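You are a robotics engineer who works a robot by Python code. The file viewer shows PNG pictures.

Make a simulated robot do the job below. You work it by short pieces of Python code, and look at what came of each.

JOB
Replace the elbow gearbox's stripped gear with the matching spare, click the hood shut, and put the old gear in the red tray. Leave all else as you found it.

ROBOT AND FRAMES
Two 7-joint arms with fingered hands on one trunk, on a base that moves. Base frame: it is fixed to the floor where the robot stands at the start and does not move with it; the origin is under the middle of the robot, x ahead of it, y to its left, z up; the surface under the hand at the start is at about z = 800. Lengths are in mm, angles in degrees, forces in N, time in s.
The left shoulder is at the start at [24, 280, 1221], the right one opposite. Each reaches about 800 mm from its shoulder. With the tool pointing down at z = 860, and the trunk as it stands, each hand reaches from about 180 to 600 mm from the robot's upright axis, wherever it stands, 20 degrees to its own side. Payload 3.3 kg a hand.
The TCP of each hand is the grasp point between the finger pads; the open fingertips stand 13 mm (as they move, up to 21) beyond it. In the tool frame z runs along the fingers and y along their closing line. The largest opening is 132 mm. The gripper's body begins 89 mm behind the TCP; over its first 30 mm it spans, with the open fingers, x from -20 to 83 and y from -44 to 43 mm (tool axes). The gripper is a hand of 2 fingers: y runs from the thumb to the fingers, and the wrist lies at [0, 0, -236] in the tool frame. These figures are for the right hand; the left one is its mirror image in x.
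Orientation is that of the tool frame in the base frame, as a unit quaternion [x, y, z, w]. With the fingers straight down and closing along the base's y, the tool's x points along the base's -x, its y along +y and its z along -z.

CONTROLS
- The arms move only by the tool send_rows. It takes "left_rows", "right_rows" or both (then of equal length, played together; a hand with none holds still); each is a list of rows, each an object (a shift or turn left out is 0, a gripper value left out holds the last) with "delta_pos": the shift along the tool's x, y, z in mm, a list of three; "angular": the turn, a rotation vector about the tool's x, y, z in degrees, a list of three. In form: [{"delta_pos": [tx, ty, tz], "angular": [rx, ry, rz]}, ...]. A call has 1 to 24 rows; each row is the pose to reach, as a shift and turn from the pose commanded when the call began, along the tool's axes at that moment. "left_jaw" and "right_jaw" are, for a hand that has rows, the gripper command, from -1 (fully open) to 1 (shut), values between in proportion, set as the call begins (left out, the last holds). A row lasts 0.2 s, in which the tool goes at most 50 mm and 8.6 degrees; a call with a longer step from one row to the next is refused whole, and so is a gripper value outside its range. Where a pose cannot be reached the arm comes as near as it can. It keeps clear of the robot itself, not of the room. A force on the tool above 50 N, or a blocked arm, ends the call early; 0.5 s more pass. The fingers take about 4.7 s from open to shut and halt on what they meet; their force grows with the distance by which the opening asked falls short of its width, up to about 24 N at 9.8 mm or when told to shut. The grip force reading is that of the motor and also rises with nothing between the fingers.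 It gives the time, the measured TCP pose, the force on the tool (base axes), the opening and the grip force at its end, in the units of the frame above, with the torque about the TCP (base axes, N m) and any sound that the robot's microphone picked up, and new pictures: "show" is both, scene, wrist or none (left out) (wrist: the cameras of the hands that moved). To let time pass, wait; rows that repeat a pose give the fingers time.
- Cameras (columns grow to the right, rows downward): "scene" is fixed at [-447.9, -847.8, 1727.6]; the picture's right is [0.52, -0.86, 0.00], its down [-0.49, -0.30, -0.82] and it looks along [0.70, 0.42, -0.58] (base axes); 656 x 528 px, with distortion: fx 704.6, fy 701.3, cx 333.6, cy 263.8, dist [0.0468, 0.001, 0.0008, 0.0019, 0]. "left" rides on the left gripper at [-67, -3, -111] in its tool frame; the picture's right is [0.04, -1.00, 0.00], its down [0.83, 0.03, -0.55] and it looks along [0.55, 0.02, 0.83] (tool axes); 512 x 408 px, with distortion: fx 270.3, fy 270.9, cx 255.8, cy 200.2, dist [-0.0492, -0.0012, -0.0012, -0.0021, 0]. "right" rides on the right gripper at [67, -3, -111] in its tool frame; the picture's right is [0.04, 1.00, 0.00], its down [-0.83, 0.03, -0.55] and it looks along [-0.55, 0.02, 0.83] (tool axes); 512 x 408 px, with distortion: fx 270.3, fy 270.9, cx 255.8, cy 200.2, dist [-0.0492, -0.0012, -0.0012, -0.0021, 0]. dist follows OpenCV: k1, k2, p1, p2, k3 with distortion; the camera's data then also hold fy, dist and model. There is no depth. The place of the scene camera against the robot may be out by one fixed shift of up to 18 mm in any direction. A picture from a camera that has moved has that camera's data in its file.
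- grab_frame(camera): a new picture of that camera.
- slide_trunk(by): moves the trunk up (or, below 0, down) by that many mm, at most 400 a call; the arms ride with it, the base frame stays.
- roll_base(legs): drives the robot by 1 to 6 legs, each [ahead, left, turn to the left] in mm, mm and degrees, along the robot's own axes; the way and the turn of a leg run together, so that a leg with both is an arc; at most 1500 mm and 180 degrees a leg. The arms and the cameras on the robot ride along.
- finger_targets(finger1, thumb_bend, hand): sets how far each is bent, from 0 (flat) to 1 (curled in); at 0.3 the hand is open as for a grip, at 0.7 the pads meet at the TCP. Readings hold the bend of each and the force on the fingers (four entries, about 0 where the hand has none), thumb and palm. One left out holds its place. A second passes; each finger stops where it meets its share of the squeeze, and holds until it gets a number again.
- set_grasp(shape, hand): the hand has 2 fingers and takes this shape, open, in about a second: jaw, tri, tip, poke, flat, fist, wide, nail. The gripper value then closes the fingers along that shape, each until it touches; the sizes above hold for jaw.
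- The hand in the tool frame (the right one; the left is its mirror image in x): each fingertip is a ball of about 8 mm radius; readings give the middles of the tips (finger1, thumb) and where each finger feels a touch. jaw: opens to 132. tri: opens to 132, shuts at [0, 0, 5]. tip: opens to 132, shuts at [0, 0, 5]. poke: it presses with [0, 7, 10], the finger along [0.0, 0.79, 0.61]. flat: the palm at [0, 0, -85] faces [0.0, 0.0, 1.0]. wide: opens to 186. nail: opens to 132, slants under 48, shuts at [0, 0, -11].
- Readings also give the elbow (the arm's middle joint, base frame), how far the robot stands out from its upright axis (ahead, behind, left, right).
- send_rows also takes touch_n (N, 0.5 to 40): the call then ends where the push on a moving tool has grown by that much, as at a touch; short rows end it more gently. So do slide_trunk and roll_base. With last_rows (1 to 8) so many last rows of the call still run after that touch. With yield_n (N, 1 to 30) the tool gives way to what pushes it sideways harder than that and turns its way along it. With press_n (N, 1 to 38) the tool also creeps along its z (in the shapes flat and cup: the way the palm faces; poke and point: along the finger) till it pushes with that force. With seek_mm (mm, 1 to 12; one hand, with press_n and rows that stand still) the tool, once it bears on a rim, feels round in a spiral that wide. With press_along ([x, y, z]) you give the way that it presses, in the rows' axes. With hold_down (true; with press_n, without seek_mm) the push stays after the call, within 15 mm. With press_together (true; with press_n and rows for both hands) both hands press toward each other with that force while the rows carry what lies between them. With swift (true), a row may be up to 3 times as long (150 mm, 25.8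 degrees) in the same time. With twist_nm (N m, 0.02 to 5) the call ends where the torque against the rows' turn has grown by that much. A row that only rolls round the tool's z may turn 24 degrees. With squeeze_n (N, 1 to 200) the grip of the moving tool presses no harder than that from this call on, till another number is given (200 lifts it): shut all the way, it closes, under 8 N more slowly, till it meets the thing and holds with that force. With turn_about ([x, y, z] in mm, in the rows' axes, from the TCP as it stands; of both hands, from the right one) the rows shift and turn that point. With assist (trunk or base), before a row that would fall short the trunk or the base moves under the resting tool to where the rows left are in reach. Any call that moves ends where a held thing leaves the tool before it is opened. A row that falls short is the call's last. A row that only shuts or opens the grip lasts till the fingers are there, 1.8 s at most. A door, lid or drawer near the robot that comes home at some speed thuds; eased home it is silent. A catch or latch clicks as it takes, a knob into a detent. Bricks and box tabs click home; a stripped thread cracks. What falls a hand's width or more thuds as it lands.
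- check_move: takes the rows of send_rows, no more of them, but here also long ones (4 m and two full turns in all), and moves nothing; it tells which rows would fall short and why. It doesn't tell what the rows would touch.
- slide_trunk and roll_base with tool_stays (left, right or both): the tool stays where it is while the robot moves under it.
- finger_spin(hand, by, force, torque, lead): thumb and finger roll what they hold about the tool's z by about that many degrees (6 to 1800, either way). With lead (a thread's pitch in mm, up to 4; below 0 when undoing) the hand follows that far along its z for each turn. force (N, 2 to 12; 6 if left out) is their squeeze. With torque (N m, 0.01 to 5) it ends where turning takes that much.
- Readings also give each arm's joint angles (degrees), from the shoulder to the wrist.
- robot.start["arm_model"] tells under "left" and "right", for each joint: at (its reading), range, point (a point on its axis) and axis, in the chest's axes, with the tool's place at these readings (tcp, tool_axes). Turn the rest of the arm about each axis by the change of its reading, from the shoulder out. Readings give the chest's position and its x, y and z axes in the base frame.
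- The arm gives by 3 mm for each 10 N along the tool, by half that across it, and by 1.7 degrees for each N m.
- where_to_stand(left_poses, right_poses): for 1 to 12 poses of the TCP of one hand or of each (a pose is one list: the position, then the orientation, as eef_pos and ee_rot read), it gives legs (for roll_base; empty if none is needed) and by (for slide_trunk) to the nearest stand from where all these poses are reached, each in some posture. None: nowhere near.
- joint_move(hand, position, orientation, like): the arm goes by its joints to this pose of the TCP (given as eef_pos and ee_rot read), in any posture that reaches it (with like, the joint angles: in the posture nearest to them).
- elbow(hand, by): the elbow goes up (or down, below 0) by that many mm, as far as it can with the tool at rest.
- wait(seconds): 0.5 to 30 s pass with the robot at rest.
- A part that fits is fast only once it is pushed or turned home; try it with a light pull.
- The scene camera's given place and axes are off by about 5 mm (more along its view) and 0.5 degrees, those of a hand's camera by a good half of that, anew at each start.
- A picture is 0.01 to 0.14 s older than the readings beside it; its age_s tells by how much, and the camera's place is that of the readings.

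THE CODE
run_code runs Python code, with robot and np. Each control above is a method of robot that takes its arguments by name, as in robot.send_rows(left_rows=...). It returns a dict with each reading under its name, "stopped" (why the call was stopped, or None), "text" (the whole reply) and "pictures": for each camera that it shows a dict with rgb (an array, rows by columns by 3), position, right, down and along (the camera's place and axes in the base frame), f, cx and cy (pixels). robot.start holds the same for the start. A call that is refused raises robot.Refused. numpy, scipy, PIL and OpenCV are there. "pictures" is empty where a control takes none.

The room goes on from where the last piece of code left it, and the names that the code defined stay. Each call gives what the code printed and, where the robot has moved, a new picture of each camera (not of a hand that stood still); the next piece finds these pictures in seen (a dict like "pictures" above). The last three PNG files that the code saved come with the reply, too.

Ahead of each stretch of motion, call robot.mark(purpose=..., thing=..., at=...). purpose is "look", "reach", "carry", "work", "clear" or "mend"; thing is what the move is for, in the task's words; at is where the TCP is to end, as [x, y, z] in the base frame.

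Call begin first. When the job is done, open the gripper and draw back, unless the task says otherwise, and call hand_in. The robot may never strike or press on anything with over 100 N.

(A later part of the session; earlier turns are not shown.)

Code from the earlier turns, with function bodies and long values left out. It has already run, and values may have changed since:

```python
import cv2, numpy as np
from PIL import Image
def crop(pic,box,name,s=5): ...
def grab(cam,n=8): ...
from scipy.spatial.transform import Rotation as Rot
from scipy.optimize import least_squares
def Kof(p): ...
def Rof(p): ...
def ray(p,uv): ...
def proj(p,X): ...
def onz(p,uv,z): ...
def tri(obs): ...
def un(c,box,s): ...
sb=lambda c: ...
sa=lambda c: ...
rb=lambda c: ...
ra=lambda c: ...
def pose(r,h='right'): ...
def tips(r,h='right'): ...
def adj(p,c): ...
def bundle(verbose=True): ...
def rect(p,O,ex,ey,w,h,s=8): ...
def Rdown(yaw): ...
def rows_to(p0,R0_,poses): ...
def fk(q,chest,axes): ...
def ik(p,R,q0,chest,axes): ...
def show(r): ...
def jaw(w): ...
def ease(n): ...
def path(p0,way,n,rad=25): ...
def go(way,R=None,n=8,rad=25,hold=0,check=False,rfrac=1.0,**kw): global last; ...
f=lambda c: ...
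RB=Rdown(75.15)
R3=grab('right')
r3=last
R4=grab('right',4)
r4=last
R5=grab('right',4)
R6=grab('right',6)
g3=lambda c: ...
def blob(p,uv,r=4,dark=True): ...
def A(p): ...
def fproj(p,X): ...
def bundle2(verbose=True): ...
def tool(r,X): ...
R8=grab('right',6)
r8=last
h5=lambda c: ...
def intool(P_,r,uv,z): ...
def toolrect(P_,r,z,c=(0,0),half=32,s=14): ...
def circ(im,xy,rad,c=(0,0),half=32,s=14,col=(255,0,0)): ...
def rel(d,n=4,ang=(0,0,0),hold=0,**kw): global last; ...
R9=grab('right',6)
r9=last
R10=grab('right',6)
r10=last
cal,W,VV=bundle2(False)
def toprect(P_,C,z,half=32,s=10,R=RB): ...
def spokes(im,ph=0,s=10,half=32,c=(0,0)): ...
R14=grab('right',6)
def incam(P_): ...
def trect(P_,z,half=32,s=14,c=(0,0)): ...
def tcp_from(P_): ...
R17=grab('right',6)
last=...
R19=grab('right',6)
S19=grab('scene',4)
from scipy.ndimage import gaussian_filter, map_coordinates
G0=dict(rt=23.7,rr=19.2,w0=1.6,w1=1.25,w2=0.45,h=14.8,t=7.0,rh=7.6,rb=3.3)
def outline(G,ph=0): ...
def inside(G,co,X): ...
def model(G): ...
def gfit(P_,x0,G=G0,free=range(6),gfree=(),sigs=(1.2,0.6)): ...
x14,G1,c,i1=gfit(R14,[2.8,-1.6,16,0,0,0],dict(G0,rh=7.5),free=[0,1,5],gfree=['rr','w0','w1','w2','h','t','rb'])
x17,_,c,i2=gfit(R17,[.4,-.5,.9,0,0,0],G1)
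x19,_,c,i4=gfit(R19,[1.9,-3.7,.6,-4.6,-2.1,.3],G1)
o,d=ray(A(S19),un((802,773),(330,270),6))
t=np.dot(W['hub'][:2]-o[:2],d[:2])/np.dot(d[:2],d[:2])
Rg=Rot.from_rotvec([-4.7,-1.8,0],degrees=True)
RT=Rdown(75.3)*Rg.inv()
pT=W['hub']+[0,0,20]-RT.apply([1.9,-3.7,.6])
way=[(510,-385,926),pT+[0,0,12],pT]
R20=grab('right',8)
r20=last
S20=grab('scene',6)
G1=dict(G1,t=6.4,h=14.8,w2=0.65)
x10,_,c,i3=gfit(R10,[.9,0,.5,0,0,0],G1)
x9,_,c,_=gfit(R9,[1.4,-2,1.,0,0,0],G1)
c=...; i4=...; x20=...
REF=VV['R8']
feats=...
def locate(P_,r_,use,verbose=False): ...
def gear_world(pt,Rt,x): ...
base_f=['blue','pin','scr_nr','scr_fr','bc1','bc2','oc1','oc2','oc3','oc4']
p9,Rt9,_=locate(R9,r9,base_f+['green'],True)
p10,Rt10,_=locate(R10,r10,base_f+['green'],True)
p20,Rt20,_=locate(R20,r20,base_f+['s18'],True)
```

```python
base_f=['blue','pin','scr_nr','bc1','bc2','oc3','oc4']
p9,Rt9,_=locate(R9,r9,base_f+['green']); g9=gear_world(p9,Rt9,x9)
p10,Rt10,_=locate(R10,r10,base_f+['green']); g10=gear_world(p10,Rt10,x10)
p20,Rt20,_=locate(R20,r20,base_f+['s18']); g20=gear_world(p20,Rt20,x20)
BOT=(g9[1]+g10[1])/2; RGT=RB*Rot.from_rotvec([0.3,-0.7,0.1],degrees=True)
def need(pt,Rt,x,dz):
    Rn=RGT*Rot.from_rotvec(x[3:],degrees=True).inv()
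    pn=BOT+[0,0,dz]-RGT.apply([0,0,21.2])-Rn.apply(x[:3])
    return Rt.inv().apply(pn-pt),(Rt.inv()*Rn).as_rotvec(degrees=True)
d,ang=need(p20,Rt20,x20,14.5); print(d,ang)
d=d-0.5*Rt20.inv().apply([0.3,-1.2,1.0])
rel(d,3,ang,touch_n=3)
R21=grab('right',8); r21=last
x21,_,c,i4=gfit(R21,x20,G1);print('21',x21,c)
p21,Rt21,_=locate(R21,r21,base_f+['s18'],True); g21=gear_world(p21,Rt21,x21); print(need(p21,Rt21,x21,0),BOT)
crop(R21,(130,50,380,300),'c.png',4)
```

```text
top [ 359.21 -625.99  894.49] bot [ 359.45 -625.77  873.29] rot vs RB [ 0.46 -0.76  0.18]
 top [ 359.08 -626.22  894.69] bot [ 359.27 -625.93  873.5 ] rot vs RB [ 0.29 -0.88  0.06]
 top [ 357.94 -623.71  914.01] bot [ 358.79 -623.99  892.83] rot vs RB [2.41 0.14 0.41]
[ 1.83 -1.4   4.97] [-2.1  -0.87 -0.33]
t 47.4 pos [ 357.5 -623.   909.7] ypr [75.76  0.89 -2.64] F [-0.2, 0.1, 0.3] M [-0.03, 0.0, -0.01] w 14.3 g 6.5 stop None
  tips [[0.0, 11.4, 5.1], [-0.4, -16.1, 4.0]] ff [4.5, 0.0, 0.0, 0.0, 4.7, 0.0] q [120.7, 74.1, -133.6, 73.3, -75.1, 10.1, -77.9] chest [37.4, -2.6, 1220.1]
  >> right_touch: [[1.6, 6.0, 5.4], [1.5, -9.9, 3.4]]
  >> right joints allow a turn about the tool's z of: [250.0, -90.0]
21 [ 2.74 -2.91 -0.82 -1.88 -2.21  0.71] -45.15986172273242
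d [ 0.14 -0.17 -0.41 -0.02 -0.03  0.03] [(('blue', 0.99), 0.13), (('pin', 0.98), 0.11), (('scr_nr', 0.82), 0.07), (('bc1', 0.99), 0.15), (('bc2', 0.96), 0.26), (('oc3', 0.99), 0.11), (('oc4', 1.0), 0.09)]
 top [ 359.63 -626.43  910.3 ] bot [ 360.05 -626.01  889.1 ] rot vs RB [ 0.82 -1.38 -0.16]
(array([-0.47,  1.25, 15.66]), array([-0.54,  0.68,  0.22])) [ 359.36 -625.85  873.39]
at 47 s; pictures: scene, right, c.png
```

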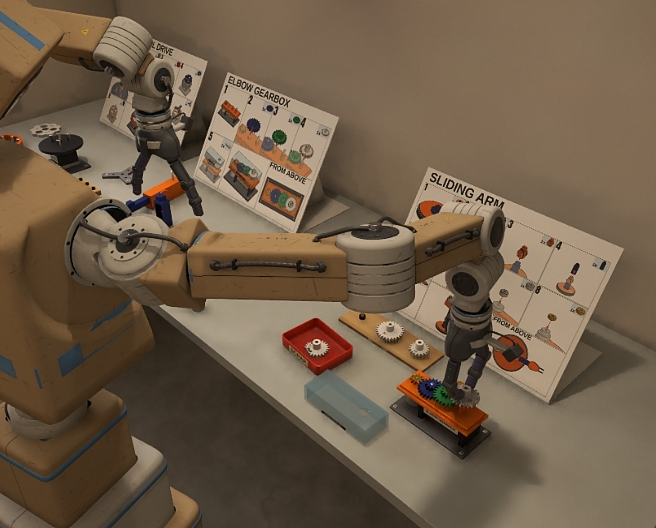

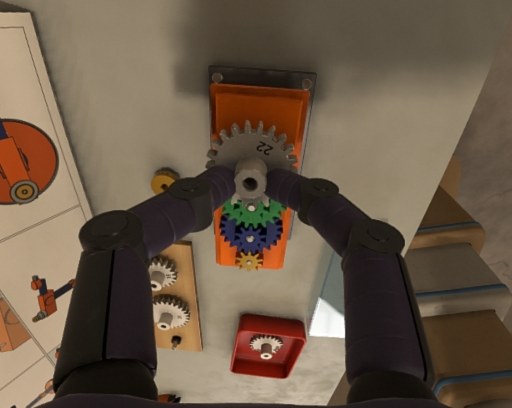

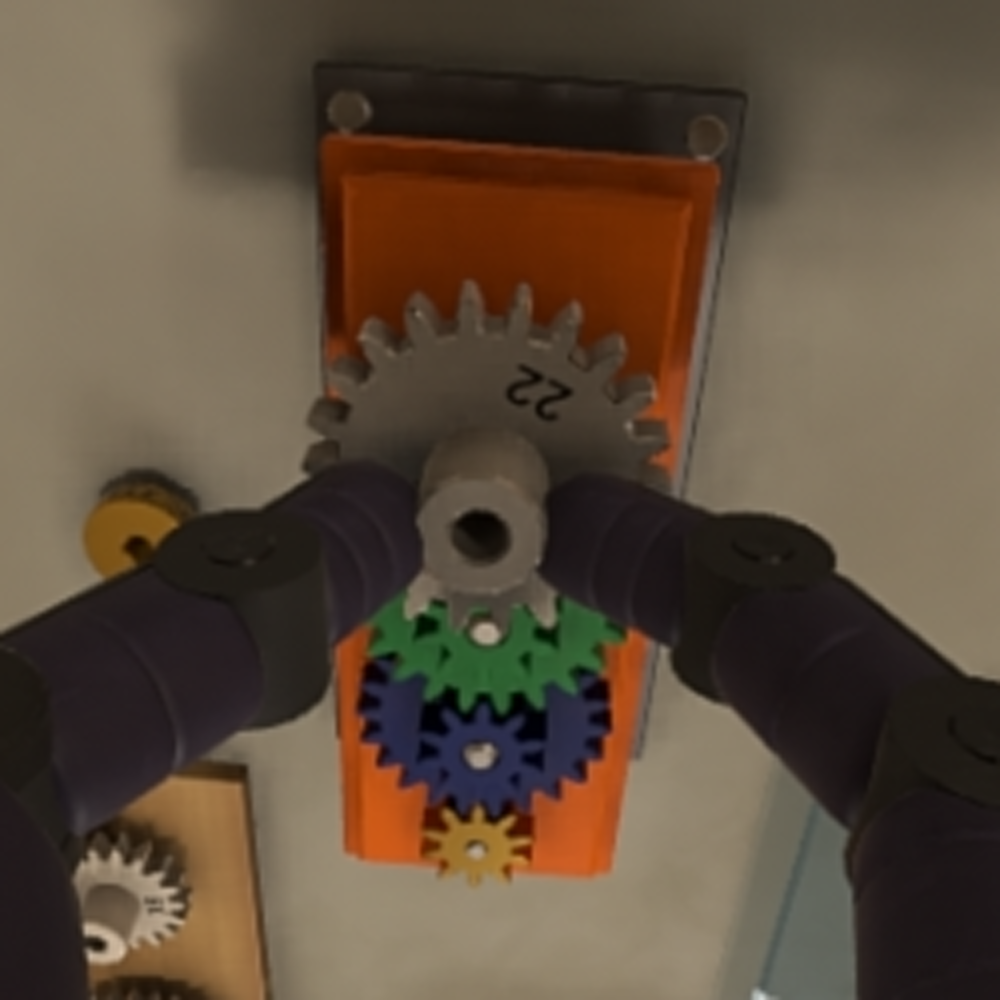

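```python
def wrows(ds,Rt): return [{'delta_pos':[float(v) for v in Rt.inv().apply(d)]} for d in ds]
last=robot.send_rows(right_rows=wrows([(-0.45,0.05,-z) for z in (1.5,3,4.5,6,7.5,9,10.5,12,13.5,15,16,17,18)],Rt21),touch_n=3); show(last)
R22=grab('right',8); r22=last; S22=grab('scene',4)
x22,_,c,i4=gfit(R22,x21,G1);print('22',x22,c)
p22,Rt22,_=locate(R22,r22,base_f,True); g22=gear_world(p22,Rt22,x22); print(need(p22,Rt22,x22,0),BOT)
crop(R22,(130,50,380,300),'c.png',4); crop(S22,(420,360,510,440),'b.png',10)
```

```text
t 50.5 pos [ 356.3 -624.3  894.2] ypr [75.76  0.89 -2.64] F [0.7, 0.8, 0.5] M [-0.01, 0.01, 0.01] w 14.5 g 8.5 stop stopped in row 13 (right hand): the force on the tool changed by as much as was asked; the commanded pose now lies on the row's line, as far along as the tool got
  tips [[-0.6, 11.0, 3.9], [-0.4, -16.1, 4.0]] ff [6.2, 0.0, 0.1, 0.0, 7.0, 0.1] q [117.8, 74.4, -133.5, 73.6, -72.1, 10.0, -77.2] chest [37.4, -2.4, 1220.1]
  >> right_touch: [[1.0, 4.9, 4.8], [1.5, -9.6, 4.0]]
  >> right joints allow a turn about the tool's z of: [250.0, -90.0]
  >> stopped in row 13 (right hand): the force on the tool changed by as much as was asked; the commanded pose now lies on the row's line, as far along as the tool got
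22 [ 2.56 -3.26 -1.   -2.29 -1.38  0.52] -53.89866859473547
d [-0.06  0.28  1.24 -0.   -0.   -0.06] [(('blue', 0.99), 0.14), (('pin', 0.98), 0.18), (('scr_nr', 0.8), 0.19), (('bc1', 0.98), 0.3), (('bc2', 0.97), 0.25), (('oc3', 0.99), 0.2), (('oc4', 0.99), 0.16)]
 top [ 358.79 -626.34  895.08] bot [ 358.96 -626.19  873.88] rot vs RB [ 0.35 -0.51 -0.36]
(array([-0.39, -0.32,  0.48]), array([-0.05, -0.17,  0.47])) [ 359.36 -625.85  873.39]
at 51 s; pictures: scene, right, c.png, b.png
```

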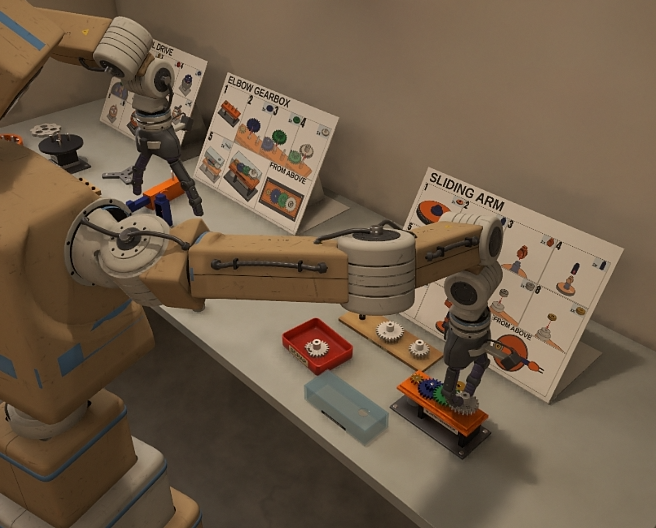

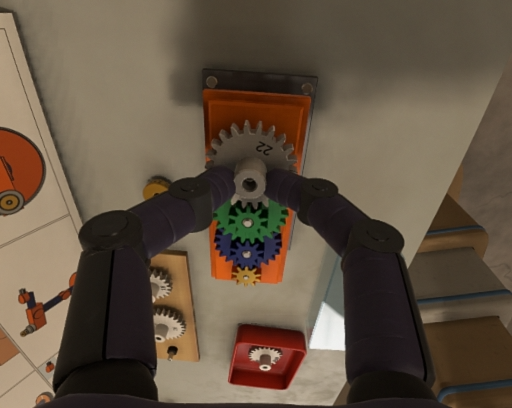

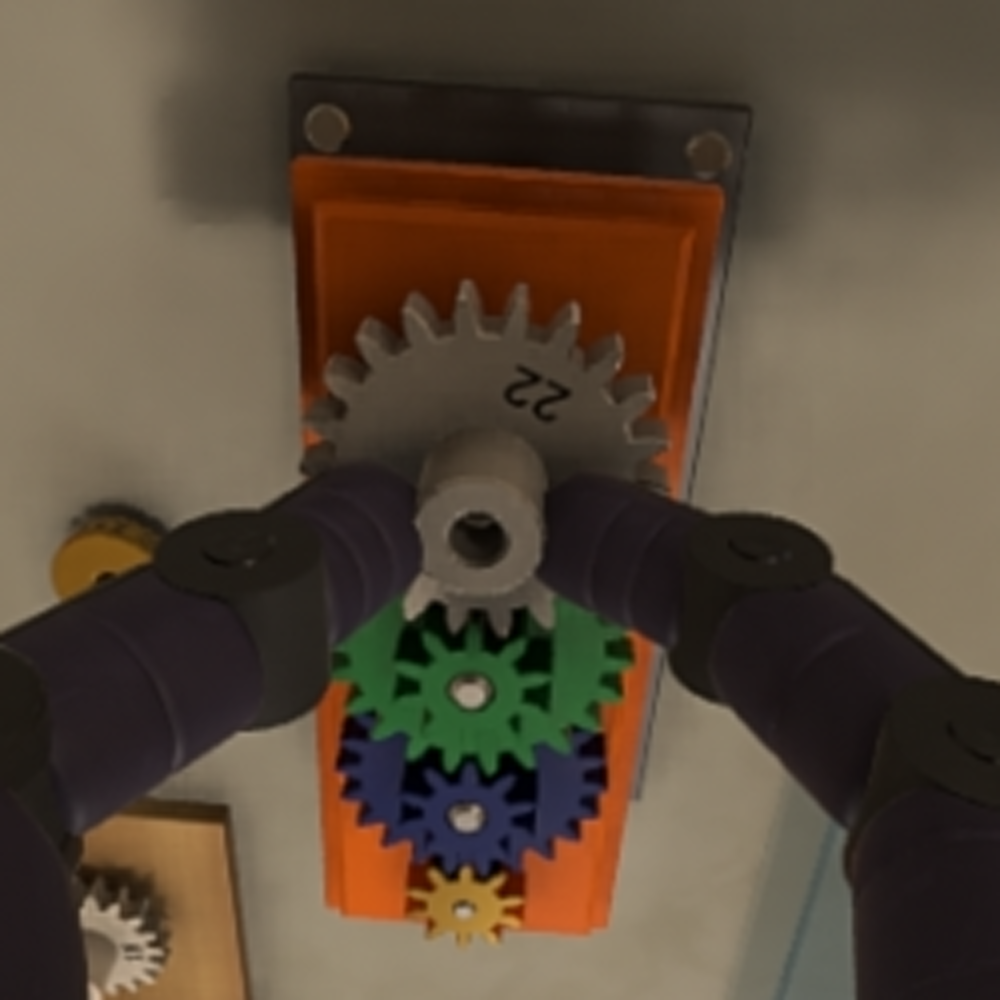

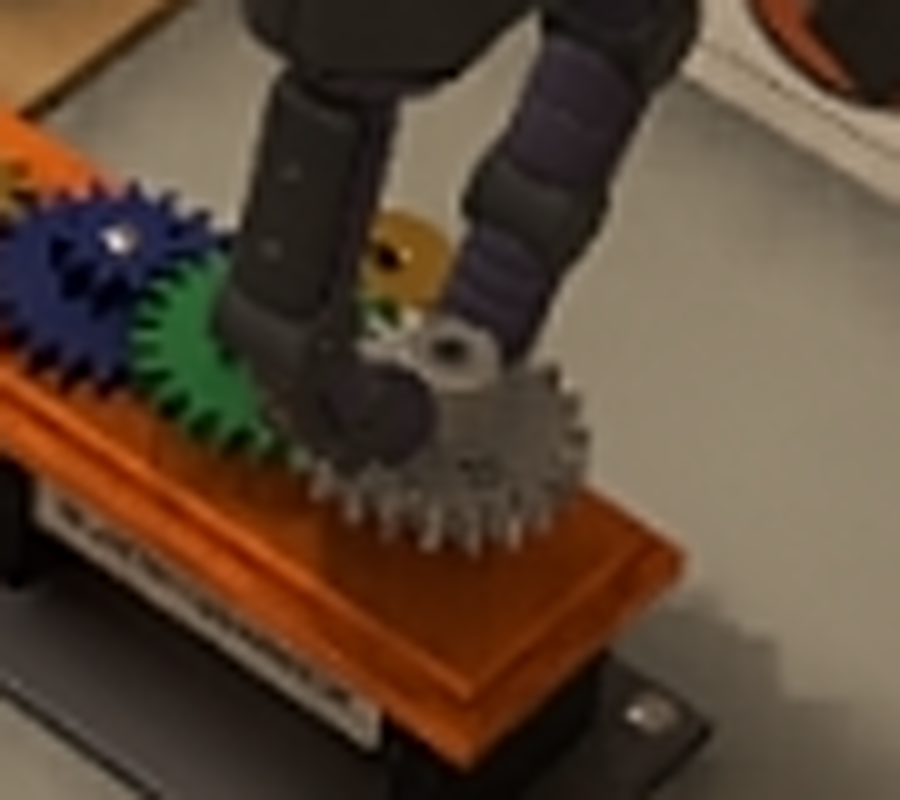

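```python
robot.mark(purpose='clear',thing="matching spare gear",at=[356,-624,920])
last=robot.send_rows(right_rows=wrows([(0,0,z) for z in (0,0,0,7,25)],Rt22),right_jaw=jaw(32)); show(last)
R23=grab('right',6); r23=last
x23,_,c,i4=gfit(R23,np.r_[tool(r23,BOT+[0,0,21.2]),x22[3:]],G1)
p23,Rt23,_=locate(R23,r23,base_f,True); g23=gear_world(p23,Rt23,x23); print(BOT)
x8,_,c,_=gfit(R8,np.r_[tool(r8,BOT+[0,0,21.2]),0,0,0],G1); p8,Rt8,_=locate(R8,r8,base_f); gear_world(p8,Rt8,x8)
crop(R23,(130,50,380,300),'c.png',5)
```

```text
t 52.6 pos [ 357.1 -623.3  919.3] ypr [75.76  0.87 -2.8 ] F [0.7, -0.8, 0.0] M [0.02, 0.03, -0.01] w 30.8 g 0.0 stop None
  tips [[-0.3, 23.6, 5.9], [-0.3, -25.8, 5.3]] ff [0.0, 0.0, 0.1, 0.0, 0.1, 0.0] q [122.1, 74.7, -132.3, 73.7, -77.6, 9.3, -78.3] chest [37.1, -2.5, 1220.1]
  >> right joints allow a turn about the tool's z of: [250.0, -90.0]
d [ 1.12  0.04  1.1   0.02 -0.03 -0.02] [(('blue', 0.98), 0.18), (('pin', 0.97), 0.13), (('scr_nr', 0.75), 0.25), (('bc1', 0.98), 0.17), (('bc2', 0.97), 0.17), (('oc3', 0.99), 0.03), (('oc4', 0.99), 0.23)]
 top [ 359.34 -625.94  894.57] bot [ 359.44 -625.63  873.37] rot vs RB [ 0.05 -0.89 -0.76]
[ 359.36 -625.85  873.39]
 top [ 359.34 -625.41  894.42] bot [ 359.42 -625.27  873.22] rot vs RB [ 0.12 -0.42  0.24]
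at 53 s; pictures: scene, right, c.png
```

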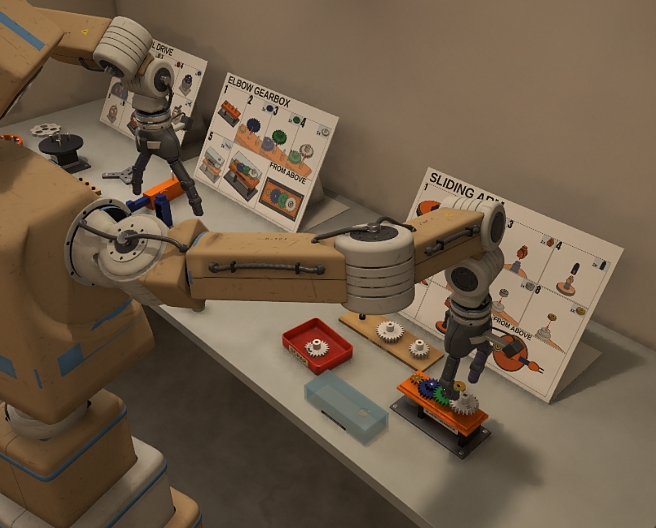

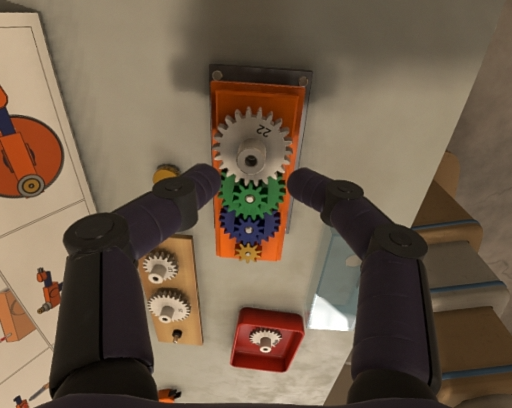

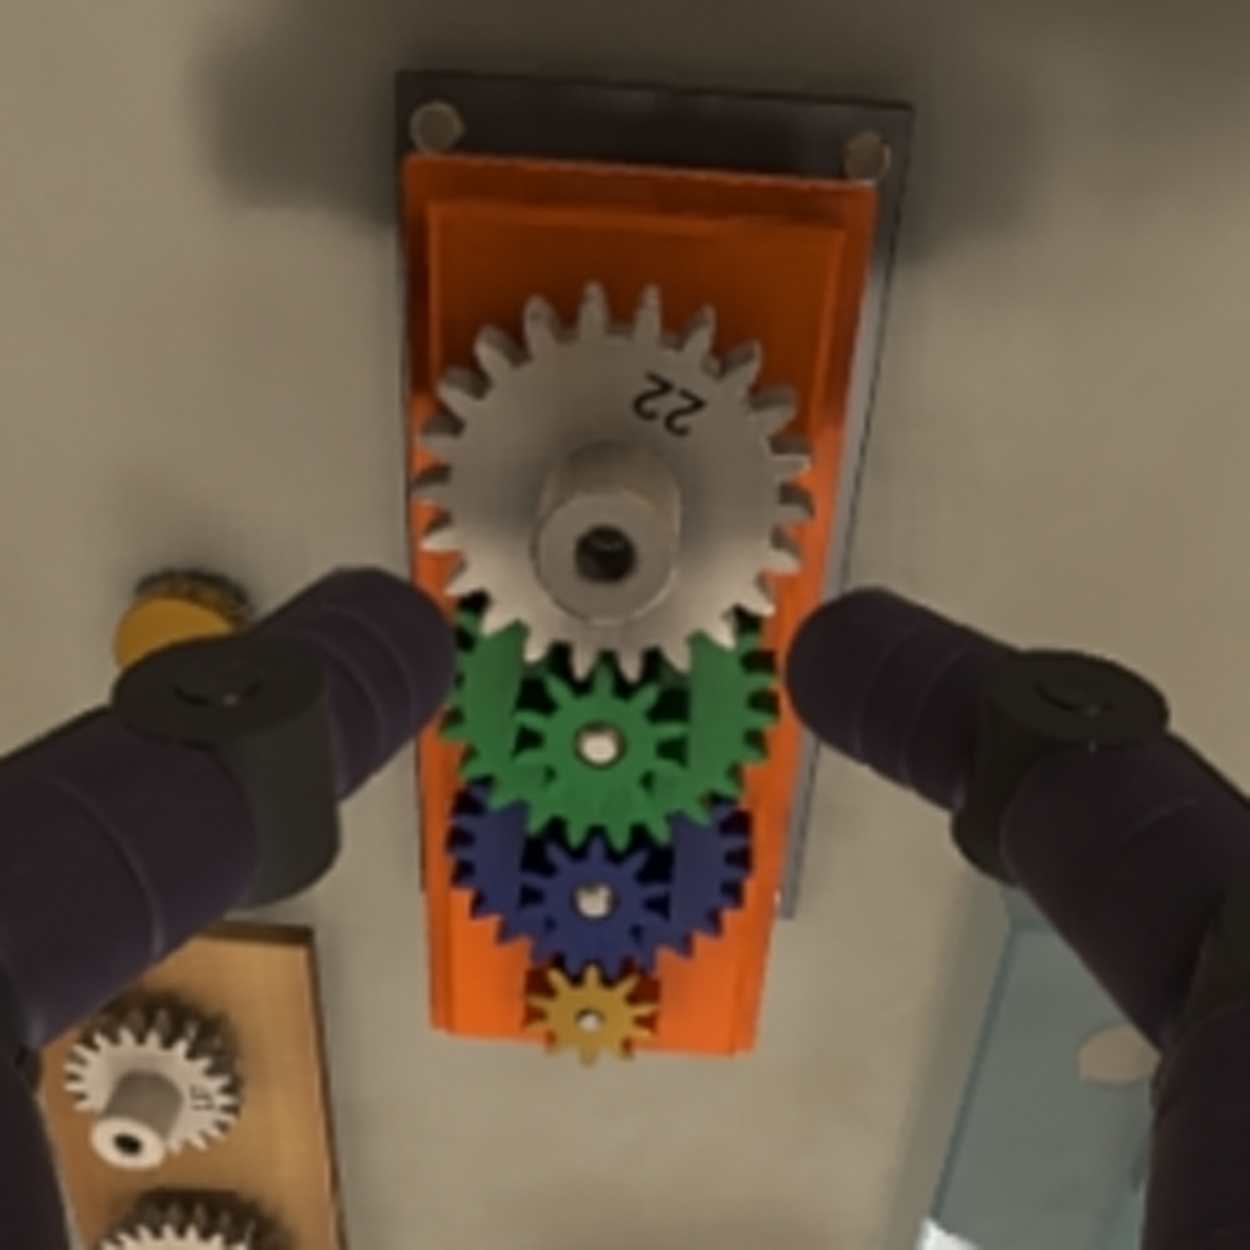

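```python
c7=[onz(VV['R7'],un(c,(0,0),2),824.5+9) for c in [(422,511),(587,517),(668,13)]]
hole7=onz(VV['R7'],un((523,160),(0,0),2),833.5)
ctr=(c7[0]+c7[2])/2; print(c7,ctr,hole7,np.degrees(np.arctan2(*(c7[1]-c7[2])[[1,0]])))
RH=Rdown(75.3)
assert np.linalg.norm(ctr[:2]-[301.5,-436])<3
robot.mark(purpose='reach',thing="elbow gearbox's hood",at=[302,-436,825])
go([(ctr[0],ctr[1],916),(ctr[0],ctr[1]-0.3,824.7)],RH,n=13,rad=45,rfrac=.7,right_jaw=jaw(76))
R24=grab('right',6); r24=last
crop(R24,(100,0,412,320),'a.png',3)
```

```text
[array([ 350.05, -369.66,  833.5 ]), array([ 292.25, -353.81,  833.5 ]), array([ 253.88, -499.69,  833.5 ])] [ 301.96 -434.67  833.5 ] [ 290.46 -476.92  833.5 ] 75.2624932907085
t 55.6 pos [ 301.8 -435.   824.9] ypr [75.14  0.02  0.16] F [0.5, -0.3, 0.9] M [0.02, -0.03, 0.02] w 76.1 g 0.0 stop None
  tips [[0.0, 45.6, 5.0], [-0.1, -46.8, 4.4]] ff [0.0, 0.1, 0.0, 0.0, 0.0, 0.0] q [98.3, 72.6, -123.3, 117.3, -65.4, -9.9, -33.3] chest [37.3, -2.1, 1220.5]
  >> right joints allow a turn about the tool's z of: [200.0, -140.0]
at 56 s; pictures: scene, right, a.png
```

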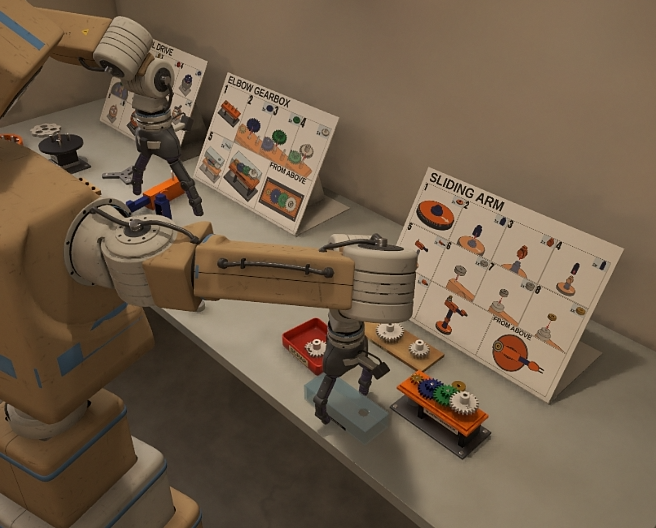

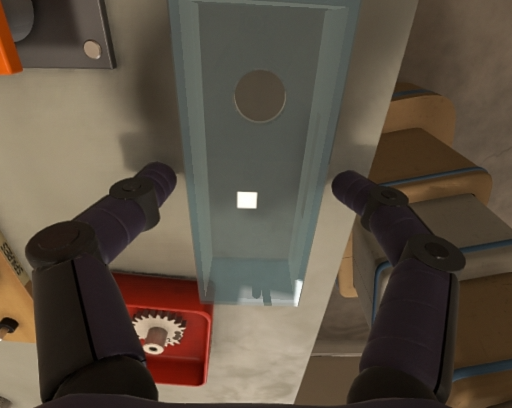

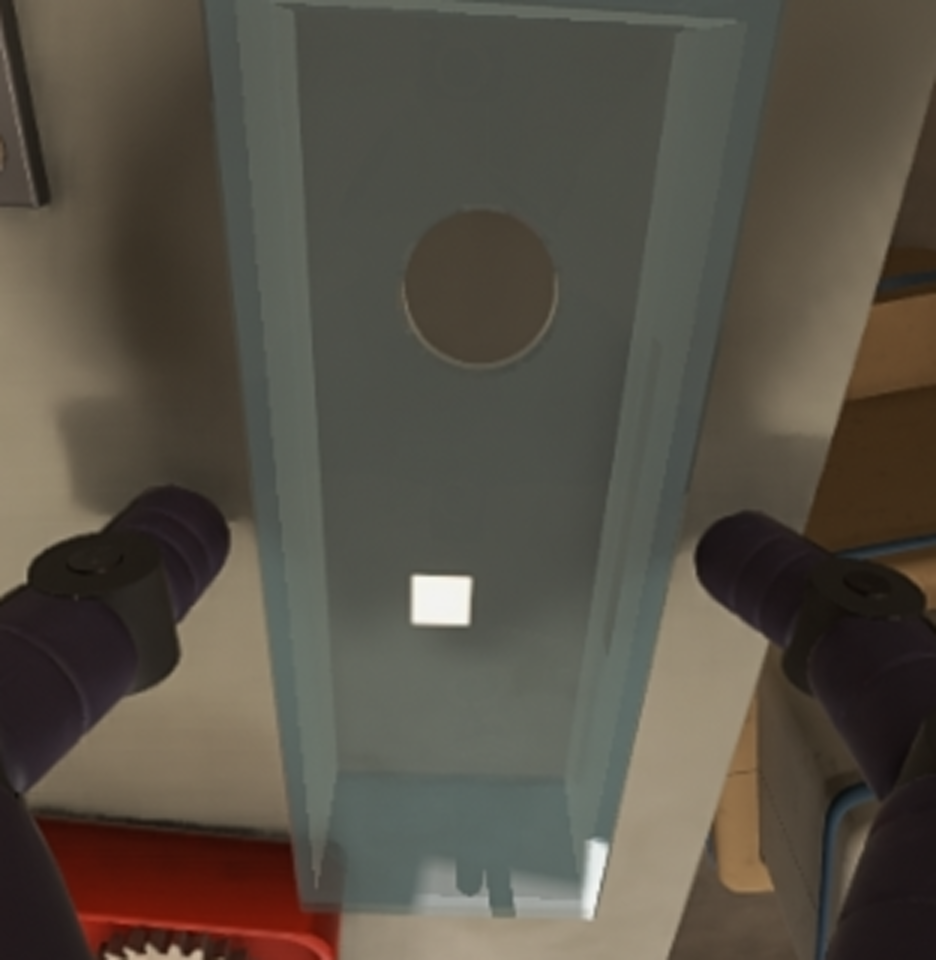

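```python
last=robot.send_rows(right_rows=[{'delta_pos':[0,0,0]}]*3,right_jaw=1.0,squeeze_n=200); show(last)
R25=grab('right',6); r25=last
crop(R25,(100,0,412,320),'a.png',3)
```

```text
t 57.4 pos [ 301.8 -434.8  825.2] ypr [75.3  0.   0. ] F [0.6, -0.1, -0.3] M [-0.01, 0.0, 0.01] w 52.7 g 24.5 stop None
  tips [[-0.2, 34.6, 5.0], [-0.1, -34.1, 3.9]] ff [22.8, 0.0, 0.0, 0.0, 22.7, 0.0] q [98.4, 72.7, -123.4, 117.4, -65.4, -10.0, -33.4] chest [37.6, -3.3, 1220.9]
  >> left_mean force: [0.04, -0.25, 0.06]
  >> right_mean force: [0.25, 0.06, -0.05]
  >> right_touch: [[0.0, 29.7, 4.7], [-0.2, -29.0, 4.1]]
  >> right joints allow a turn about the tool's z of: [200.0, -140.0]
at 57 s; pictures: scene, right, a.png
```

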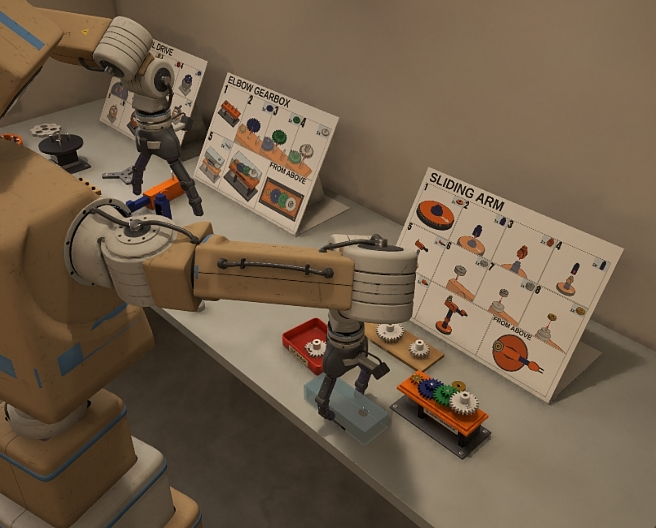

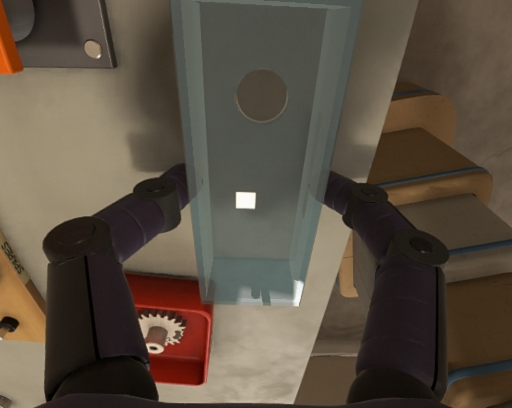

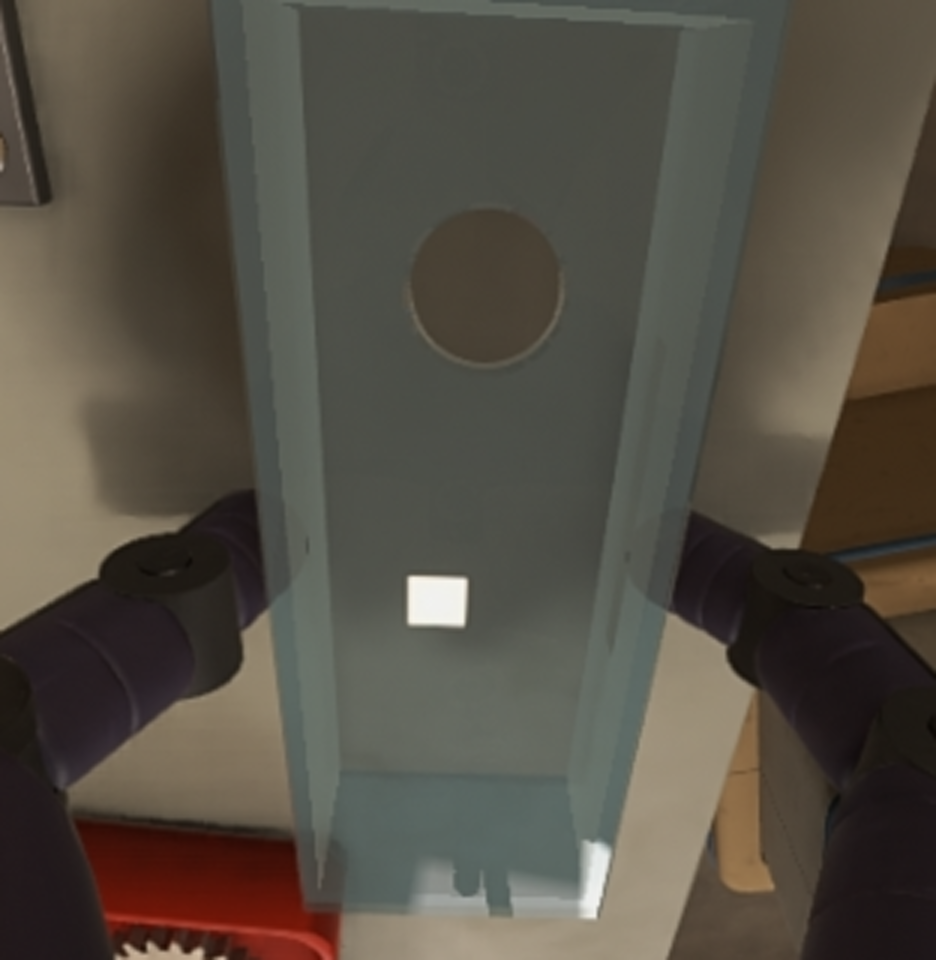

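```python
robot.mark(purpose='carry',thing="elbow gearbox's hood",at=[371,-583,876])
way=[(302,-435,928),(371.1,-583.4,940),(371.1,-583.4,912)]
go(way,RH,n=14,rad=40,check=True)
go(way,RH,n=14,rad=40)
R26=grab('right',8); r26=last; S26=grab('scene',4)
crop(R26,(100,0,412,320),'a.png',4); crop(S26,(380,330,510,465),'b.png',7)
```

```text
every row is in reach
right fingertips at the last pose, as now bent (base frame): [[337.0, -575.0, 906.0], [404.0, -593.0, 907.0]]
t 60.6 pos [ 371.3 -583.2  910.9] ypr [75.3  0.   0. ] F [-0.4, -0.3, -0.5] M [0.0, 0.01, 0.0] w 52.7 g 24.3 stop None
  tips [[-0.2, 34.6, 5.0], [-0.1, -34.1, 3.9]] ff [22.7, 0.0, 0.0, 0.0, 22.7, 0.0] q [118.9, 69.2, -132.6, 77.0, -76.1, 12.7, -69.5] chest [38.3, -3.9, 1219.6]
  >> right_touch: [[-0.4, 30.1, 4.8], [0.0, -28.7, 4.4]]
  >> right joints allow a turn about the tool's z of: [240.0, -100.0]
at 61 s; pictures: scene, right, a.png, b.png
```

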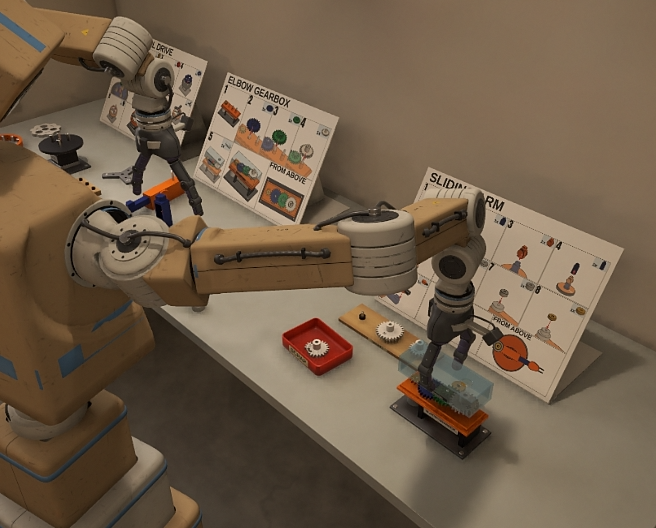

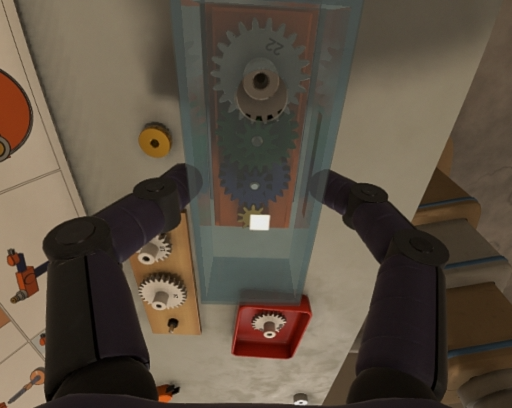

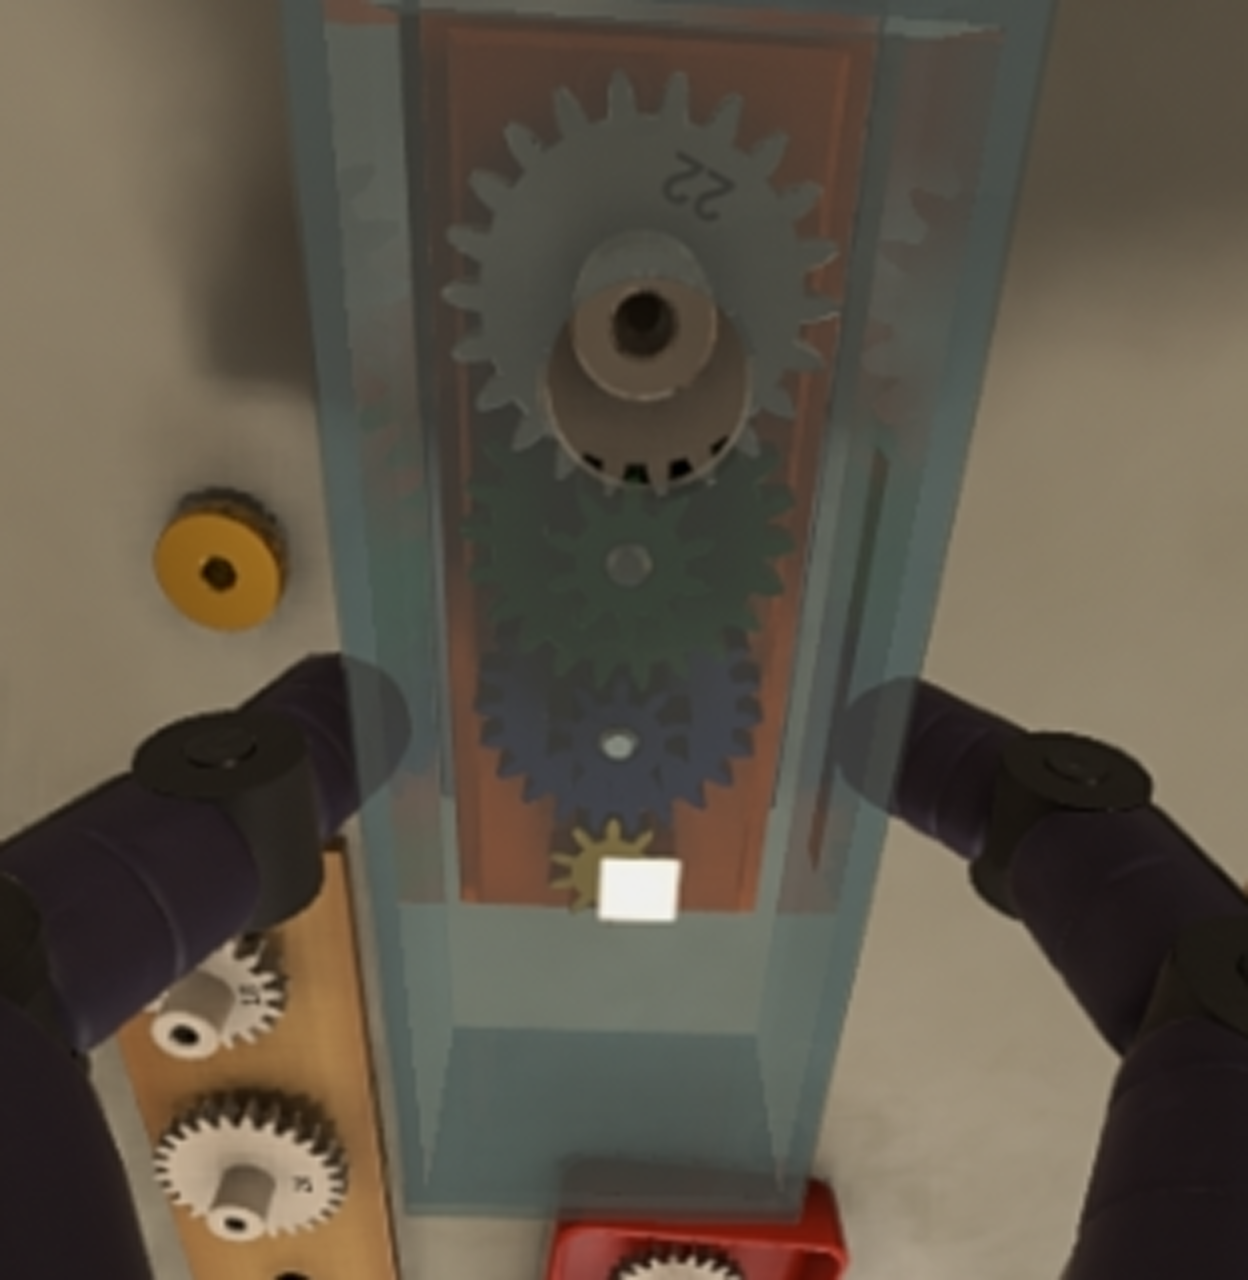

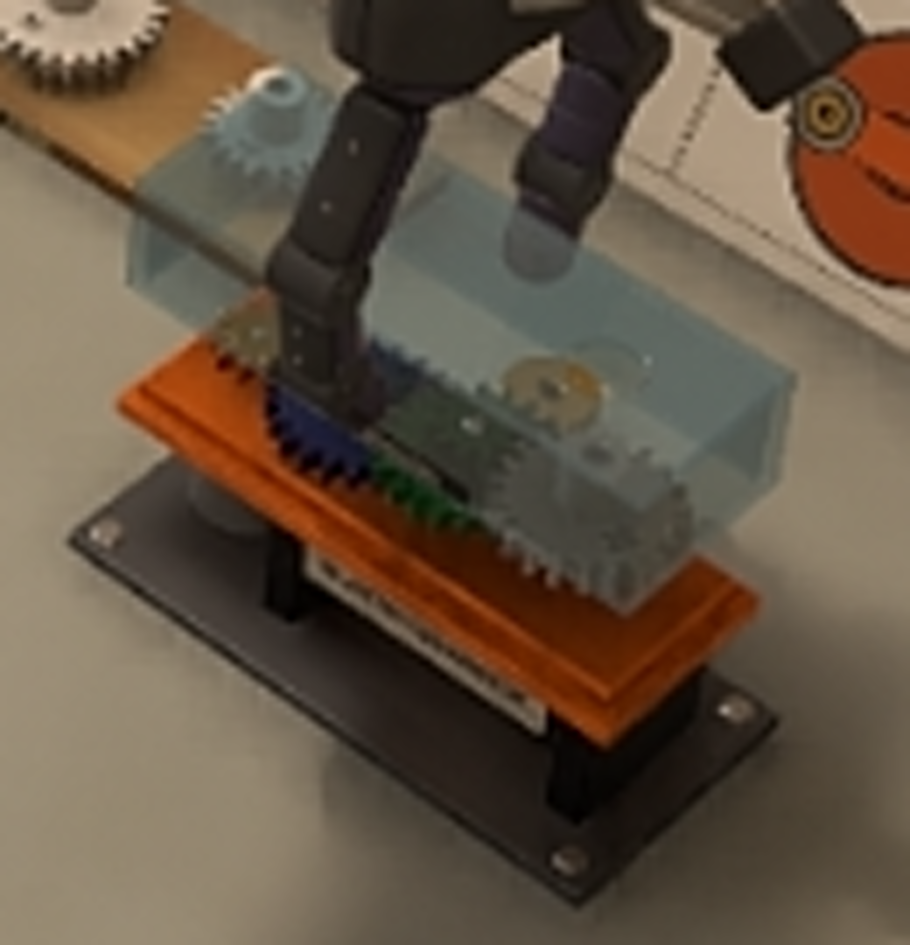

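```python
HL,HW,HX,HR=75.0,29.4,43.3,9.0
def hmodel(H):
    L_,W_,X_,R_=H
    xs=np.r_[np.linspace(-L_+2,-16,25),np.linspace(14,L_-4,25)];ys=np.linspace(-W_+2,W_-2,30);t=np.linspace(0,2*np.pi,60,endpoint=False)
    P_=np.r_[np.c_[xs,0*xs+W_],np.c_[xs,0*xs-W_],np.c_[0*ys-L_,ys],np.c_[X_+R_*np.cos(t),R_*np.sin(t)]]
    N_=np.r_[np.tile([0,1],(50,1)),np.tile([0,-1],(50,1)),np.tile([-1,0],(30,1)),-np.c_[np.cos(t),np.sin(t)]]
    return np.c_[P_,np.zeros(len(P_))],np.c_[N_,np.zeros(len(P_))]
def hfit(P_,x0,H,free=range(6),hfree=False):
    cam=incam(P_); L=np.log(P_['rgb'].astype(float)+8); blue=gaussian_filter(L[...,2]-L[...,0],0.5); x=np.array(x0,float);free=list(free);H=np.array(H,float)
    def pr(x,X): return fproj(cam,Rot.from_rotvec(x[3:],degrees=True).apply(X)+x[:3])
    for wdt in (6,3.5,3):
        X,N=hmodel(H); uv=pr(x,X); tt=pr(x,X+.1*np.cross(N,[0,0,1]))-uv; nn=np.c_[tt[:,1],-tt[:,0]]; nn*=np.sign(((pr(x,X+.1*N)-uv)*nn).sum(1))[:,None]; nn/=np.linalg.norm(nn,axis=1)[:,None]
        ss=np.arange(-wdt,wdt+.01,.25); Q=uv[:,None]+ss[None,:,None]*nn[:,None]
        g=-np.gradient(map_coordinates(blue,[Q[...,1],Q[...,0]],order=3,mode='nearest'),axis=1); w=np.clip(g-0.5*g.max(1)[:,None],0,None)+1e-12
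        E=uv+((w*ss).sum(1)/w.sum(1))[:,None]*nn; ok=g.max(1)>0.012
        def res(y):
            xx=x.copy();xx[free]=y[:len(free)];XX=hmodel(y[len(free):])[0] if hfree else X
            return (((pr(xx,XX)-E)*nn).sum(1))[ok]/.25
        s=least_squares(res,np.r_[x[free],H if hfree else []],loss='cauchy'); x[free]=s.x[:len(free)]
        if hfree:H=s.x[len(free):]
    return x,H,round(float(np.median(np.abs(s.fun))*.25),2),int(ok.sum())
h6,H1,e,n=hfit(R6,[-.3,1.2,-9,0,0,0],[HL,HW,HX,HR],free=[1,5],hfree=True);print(h6,H1,e,n)
hs={}
for nm,P_ in dict(R3=R3,R4=R4,R5=R5,R6=R6,R24=R24,R25=R25,R26=R26).items():
    hs[nm],_,e,n=hfit(P_,h6,H1);print(nm,hs[nm],e,n)
REF=VV['R4']; feats.update(hub=(W['hub'],5),brass=(W['brass'],9),blue=(W['blue'],5),pin=(W['pin'],6),green=(W['green'],7),s18=(W['s18'],6),s26=(W['s26'],6))
hf=['hub','green','blue','pin','brass','s18','s26']
def hood_world(pt,Rt,x):
    Rh=Rt*Rot.from_rotvec(x[3:],degrees=True); top=pt+Rt.apply(x[:3]); bot=top+Rh.apply([0,0,35])
    print(' top',top,'bot',bot,'rot vs RB',(RB.inv()*Rh).as_rotvec(degrees=True)); return top,bot,Rh
p3,Rt3,_=locate(R3,r3,hf,True); hw3=hood_world(p3,Rt3,hs['R3'])
p4,Rt4,_=locate(R4,r4,hf,True); hw4=hood_world(p4,Rt4,hs['R4'])
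p26,Rt26,_=locate(R26,r26,hf,True); hw26=hood_world(p26,Rt26,hs['R26'])
print(p3,p4,p26)
print(robot.check_move(right_rows=[{'delta_pos':[0,0,0]}])['text'],tips(r26))
```

```text
[-0.3   0.71 -9.    0.    0.    0.46] [78.06 29.61 42.39  8.87] 0.25 189
R3 [-0.46  0.73 -8.44 -0.49  0.25  0.35] 0.24 174
R4 [-0.44  0.69 -8.52 -1.53 -0.03  0.23] 0.27 190
R5 [-0.39  0.65 -8.64 -0.83  0.07  0.41] 0.22 188
R6 [-0.33  0.63 -8.92 -0.66  0.02  0.47] 0.23 189
R24 [ 0.76 -0.7  -8.34 -0.2  -0.13  0.43] 0.23 189
R25 [ 0.88 -0.03 -8.27 -0.61 -0.07  0.4 ] 0.21 190
R26 [ 0.89 -0.08 -8.21 -0.42 -0.26  0.46] 0.19 189
d [-0.02 -0.42  0.15  0.01 -0.05  0.07] [(('hub', 0.98), 0.05), (('green', 0.85), 0.04), (('brass', 0.99), 0.14), (('s26', 0.98), 0.1)]
 top [ 370.4  -583.83  882.42] bot [ 370.05 -583.81  847.42] rot vs RB [-0.56  0.11  0.2 ]
d [ 0.72 -0.67  0.16 -0.03 -0.02 -0.  ] [(('hub', 1.0), 0.02), (('green', 1.0), 0.02), (('blue', 1.0), 0.03), (('pin', 1.0), 0.03), (('brass', 1.0), 0.01), (('s18', 1.0), 0.01), (('s26', 1.0), 0.01)]
 top [ 369.97 -583.43  905.47] bot [ 369.12 -583.1   870.48] rot vs RB [-1.49 -0.15  0.02]
d [-0.03 -0.15  0.93 -0.04 -0.    0.  ] [(('hub', 0.97), 0.19), (('green', 0.91), 0.2), (('blue', 0.98), 0.12), (('brass', 0.99), 0.1), (('s18', 0.99), 0.17), (('s26', 0.99), 0.07)]
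 top [ 370.68 -583.77  918.57] bot [ 370.34 -583.54  883.57] rot vs RB [-0.63 -0.22  0.23]
[ 370.98 -584.44  873.98] [ 370.54 -584.01  896.95] [ 370.8  -582.89  910.35]
every row is in reach
right fingertips at the last pose, as now bent (base frame): [[337.0, -575.0, 906.0], [404.0, -593.0, 907.0]] [[ 337.88 -574.23  905.9 ]
 [ 404.31 -591.76  907.  ]]
at 61 s; pictures: scene
```

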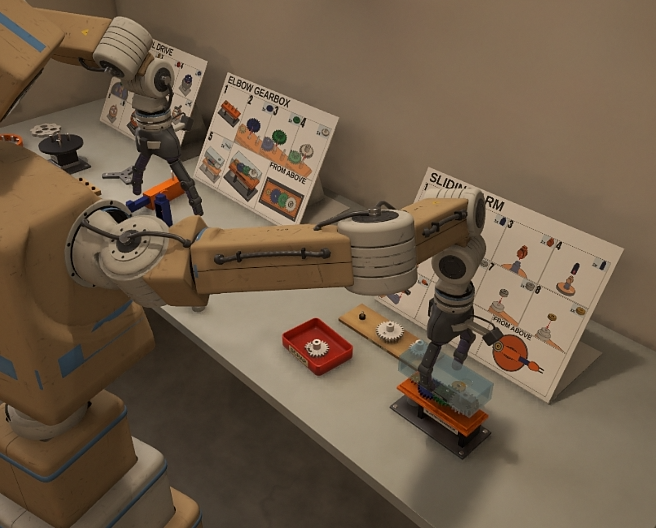

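```python
last=robot.send_rows(right_rows=wrows([(-0.2,0.2,-z) for z in (3,8,13,18,21,24,27,29.5,31.5,33,34.5,36,37.5)],Rt26),touch_n=4); show(last)
R27=grab('right',8); r27=last; S27=grab('scene',4)
hs['R27']=hfit(R27,hs['R26'],H1)[0]; print(hs['R27'])
p27,Rt27,_=locate(R27,r27,hf,True); hw27=hood_world(p27,Rt27,hs['R27'])
crop(R27,(100,0,412,320),'a.png',3); crop(S27,(380,330,510,465),'b.png',7)
```

```text
t 63.4 pos [ 370.5 -585.   877.2] ypr [75.3  -0.07  0.09] F [1.2, -0.9, 1.5] M [0.03, 0.07, 0.0] w 52.7 g 24.3 stop None
  tips [[-0.2, 34.6, 5.0], [-0.1, -34.1, 3.9]] ff [22.8, 0.0, 0.1, 0.0, 23.0, 0.1] q [112.1, 68.9, -132.4, 76.1, -69.5, 12.4, -68.6] chest [38.2, -3.6, 1219.7]
  >> right_touch: [[-0.1, 30.0, 4.6], [0.3, -29.6, 4.3]]
  >> right joints allow a turn about the tool's z of: [250.0, -100.0]
[ 0.8   0.06 -8.15 -0.35  0.17  0.33]
d [ 0.14  0.31  2.7  -0.04 -0.01  0.03] [(('hub', 0.98), 0.14), (('green', 0.92), 0.17), (('brass', 0.99), 0.15), (('s26', 0.99), 0.14)]
 top [ 370.55 -583.7   883.15] bot [ 370.32 -583.74  848.16] rot vs RB [-0.34  0.16  0.17]
at 63 s; pictures: scene, right, a.png, b.png
```

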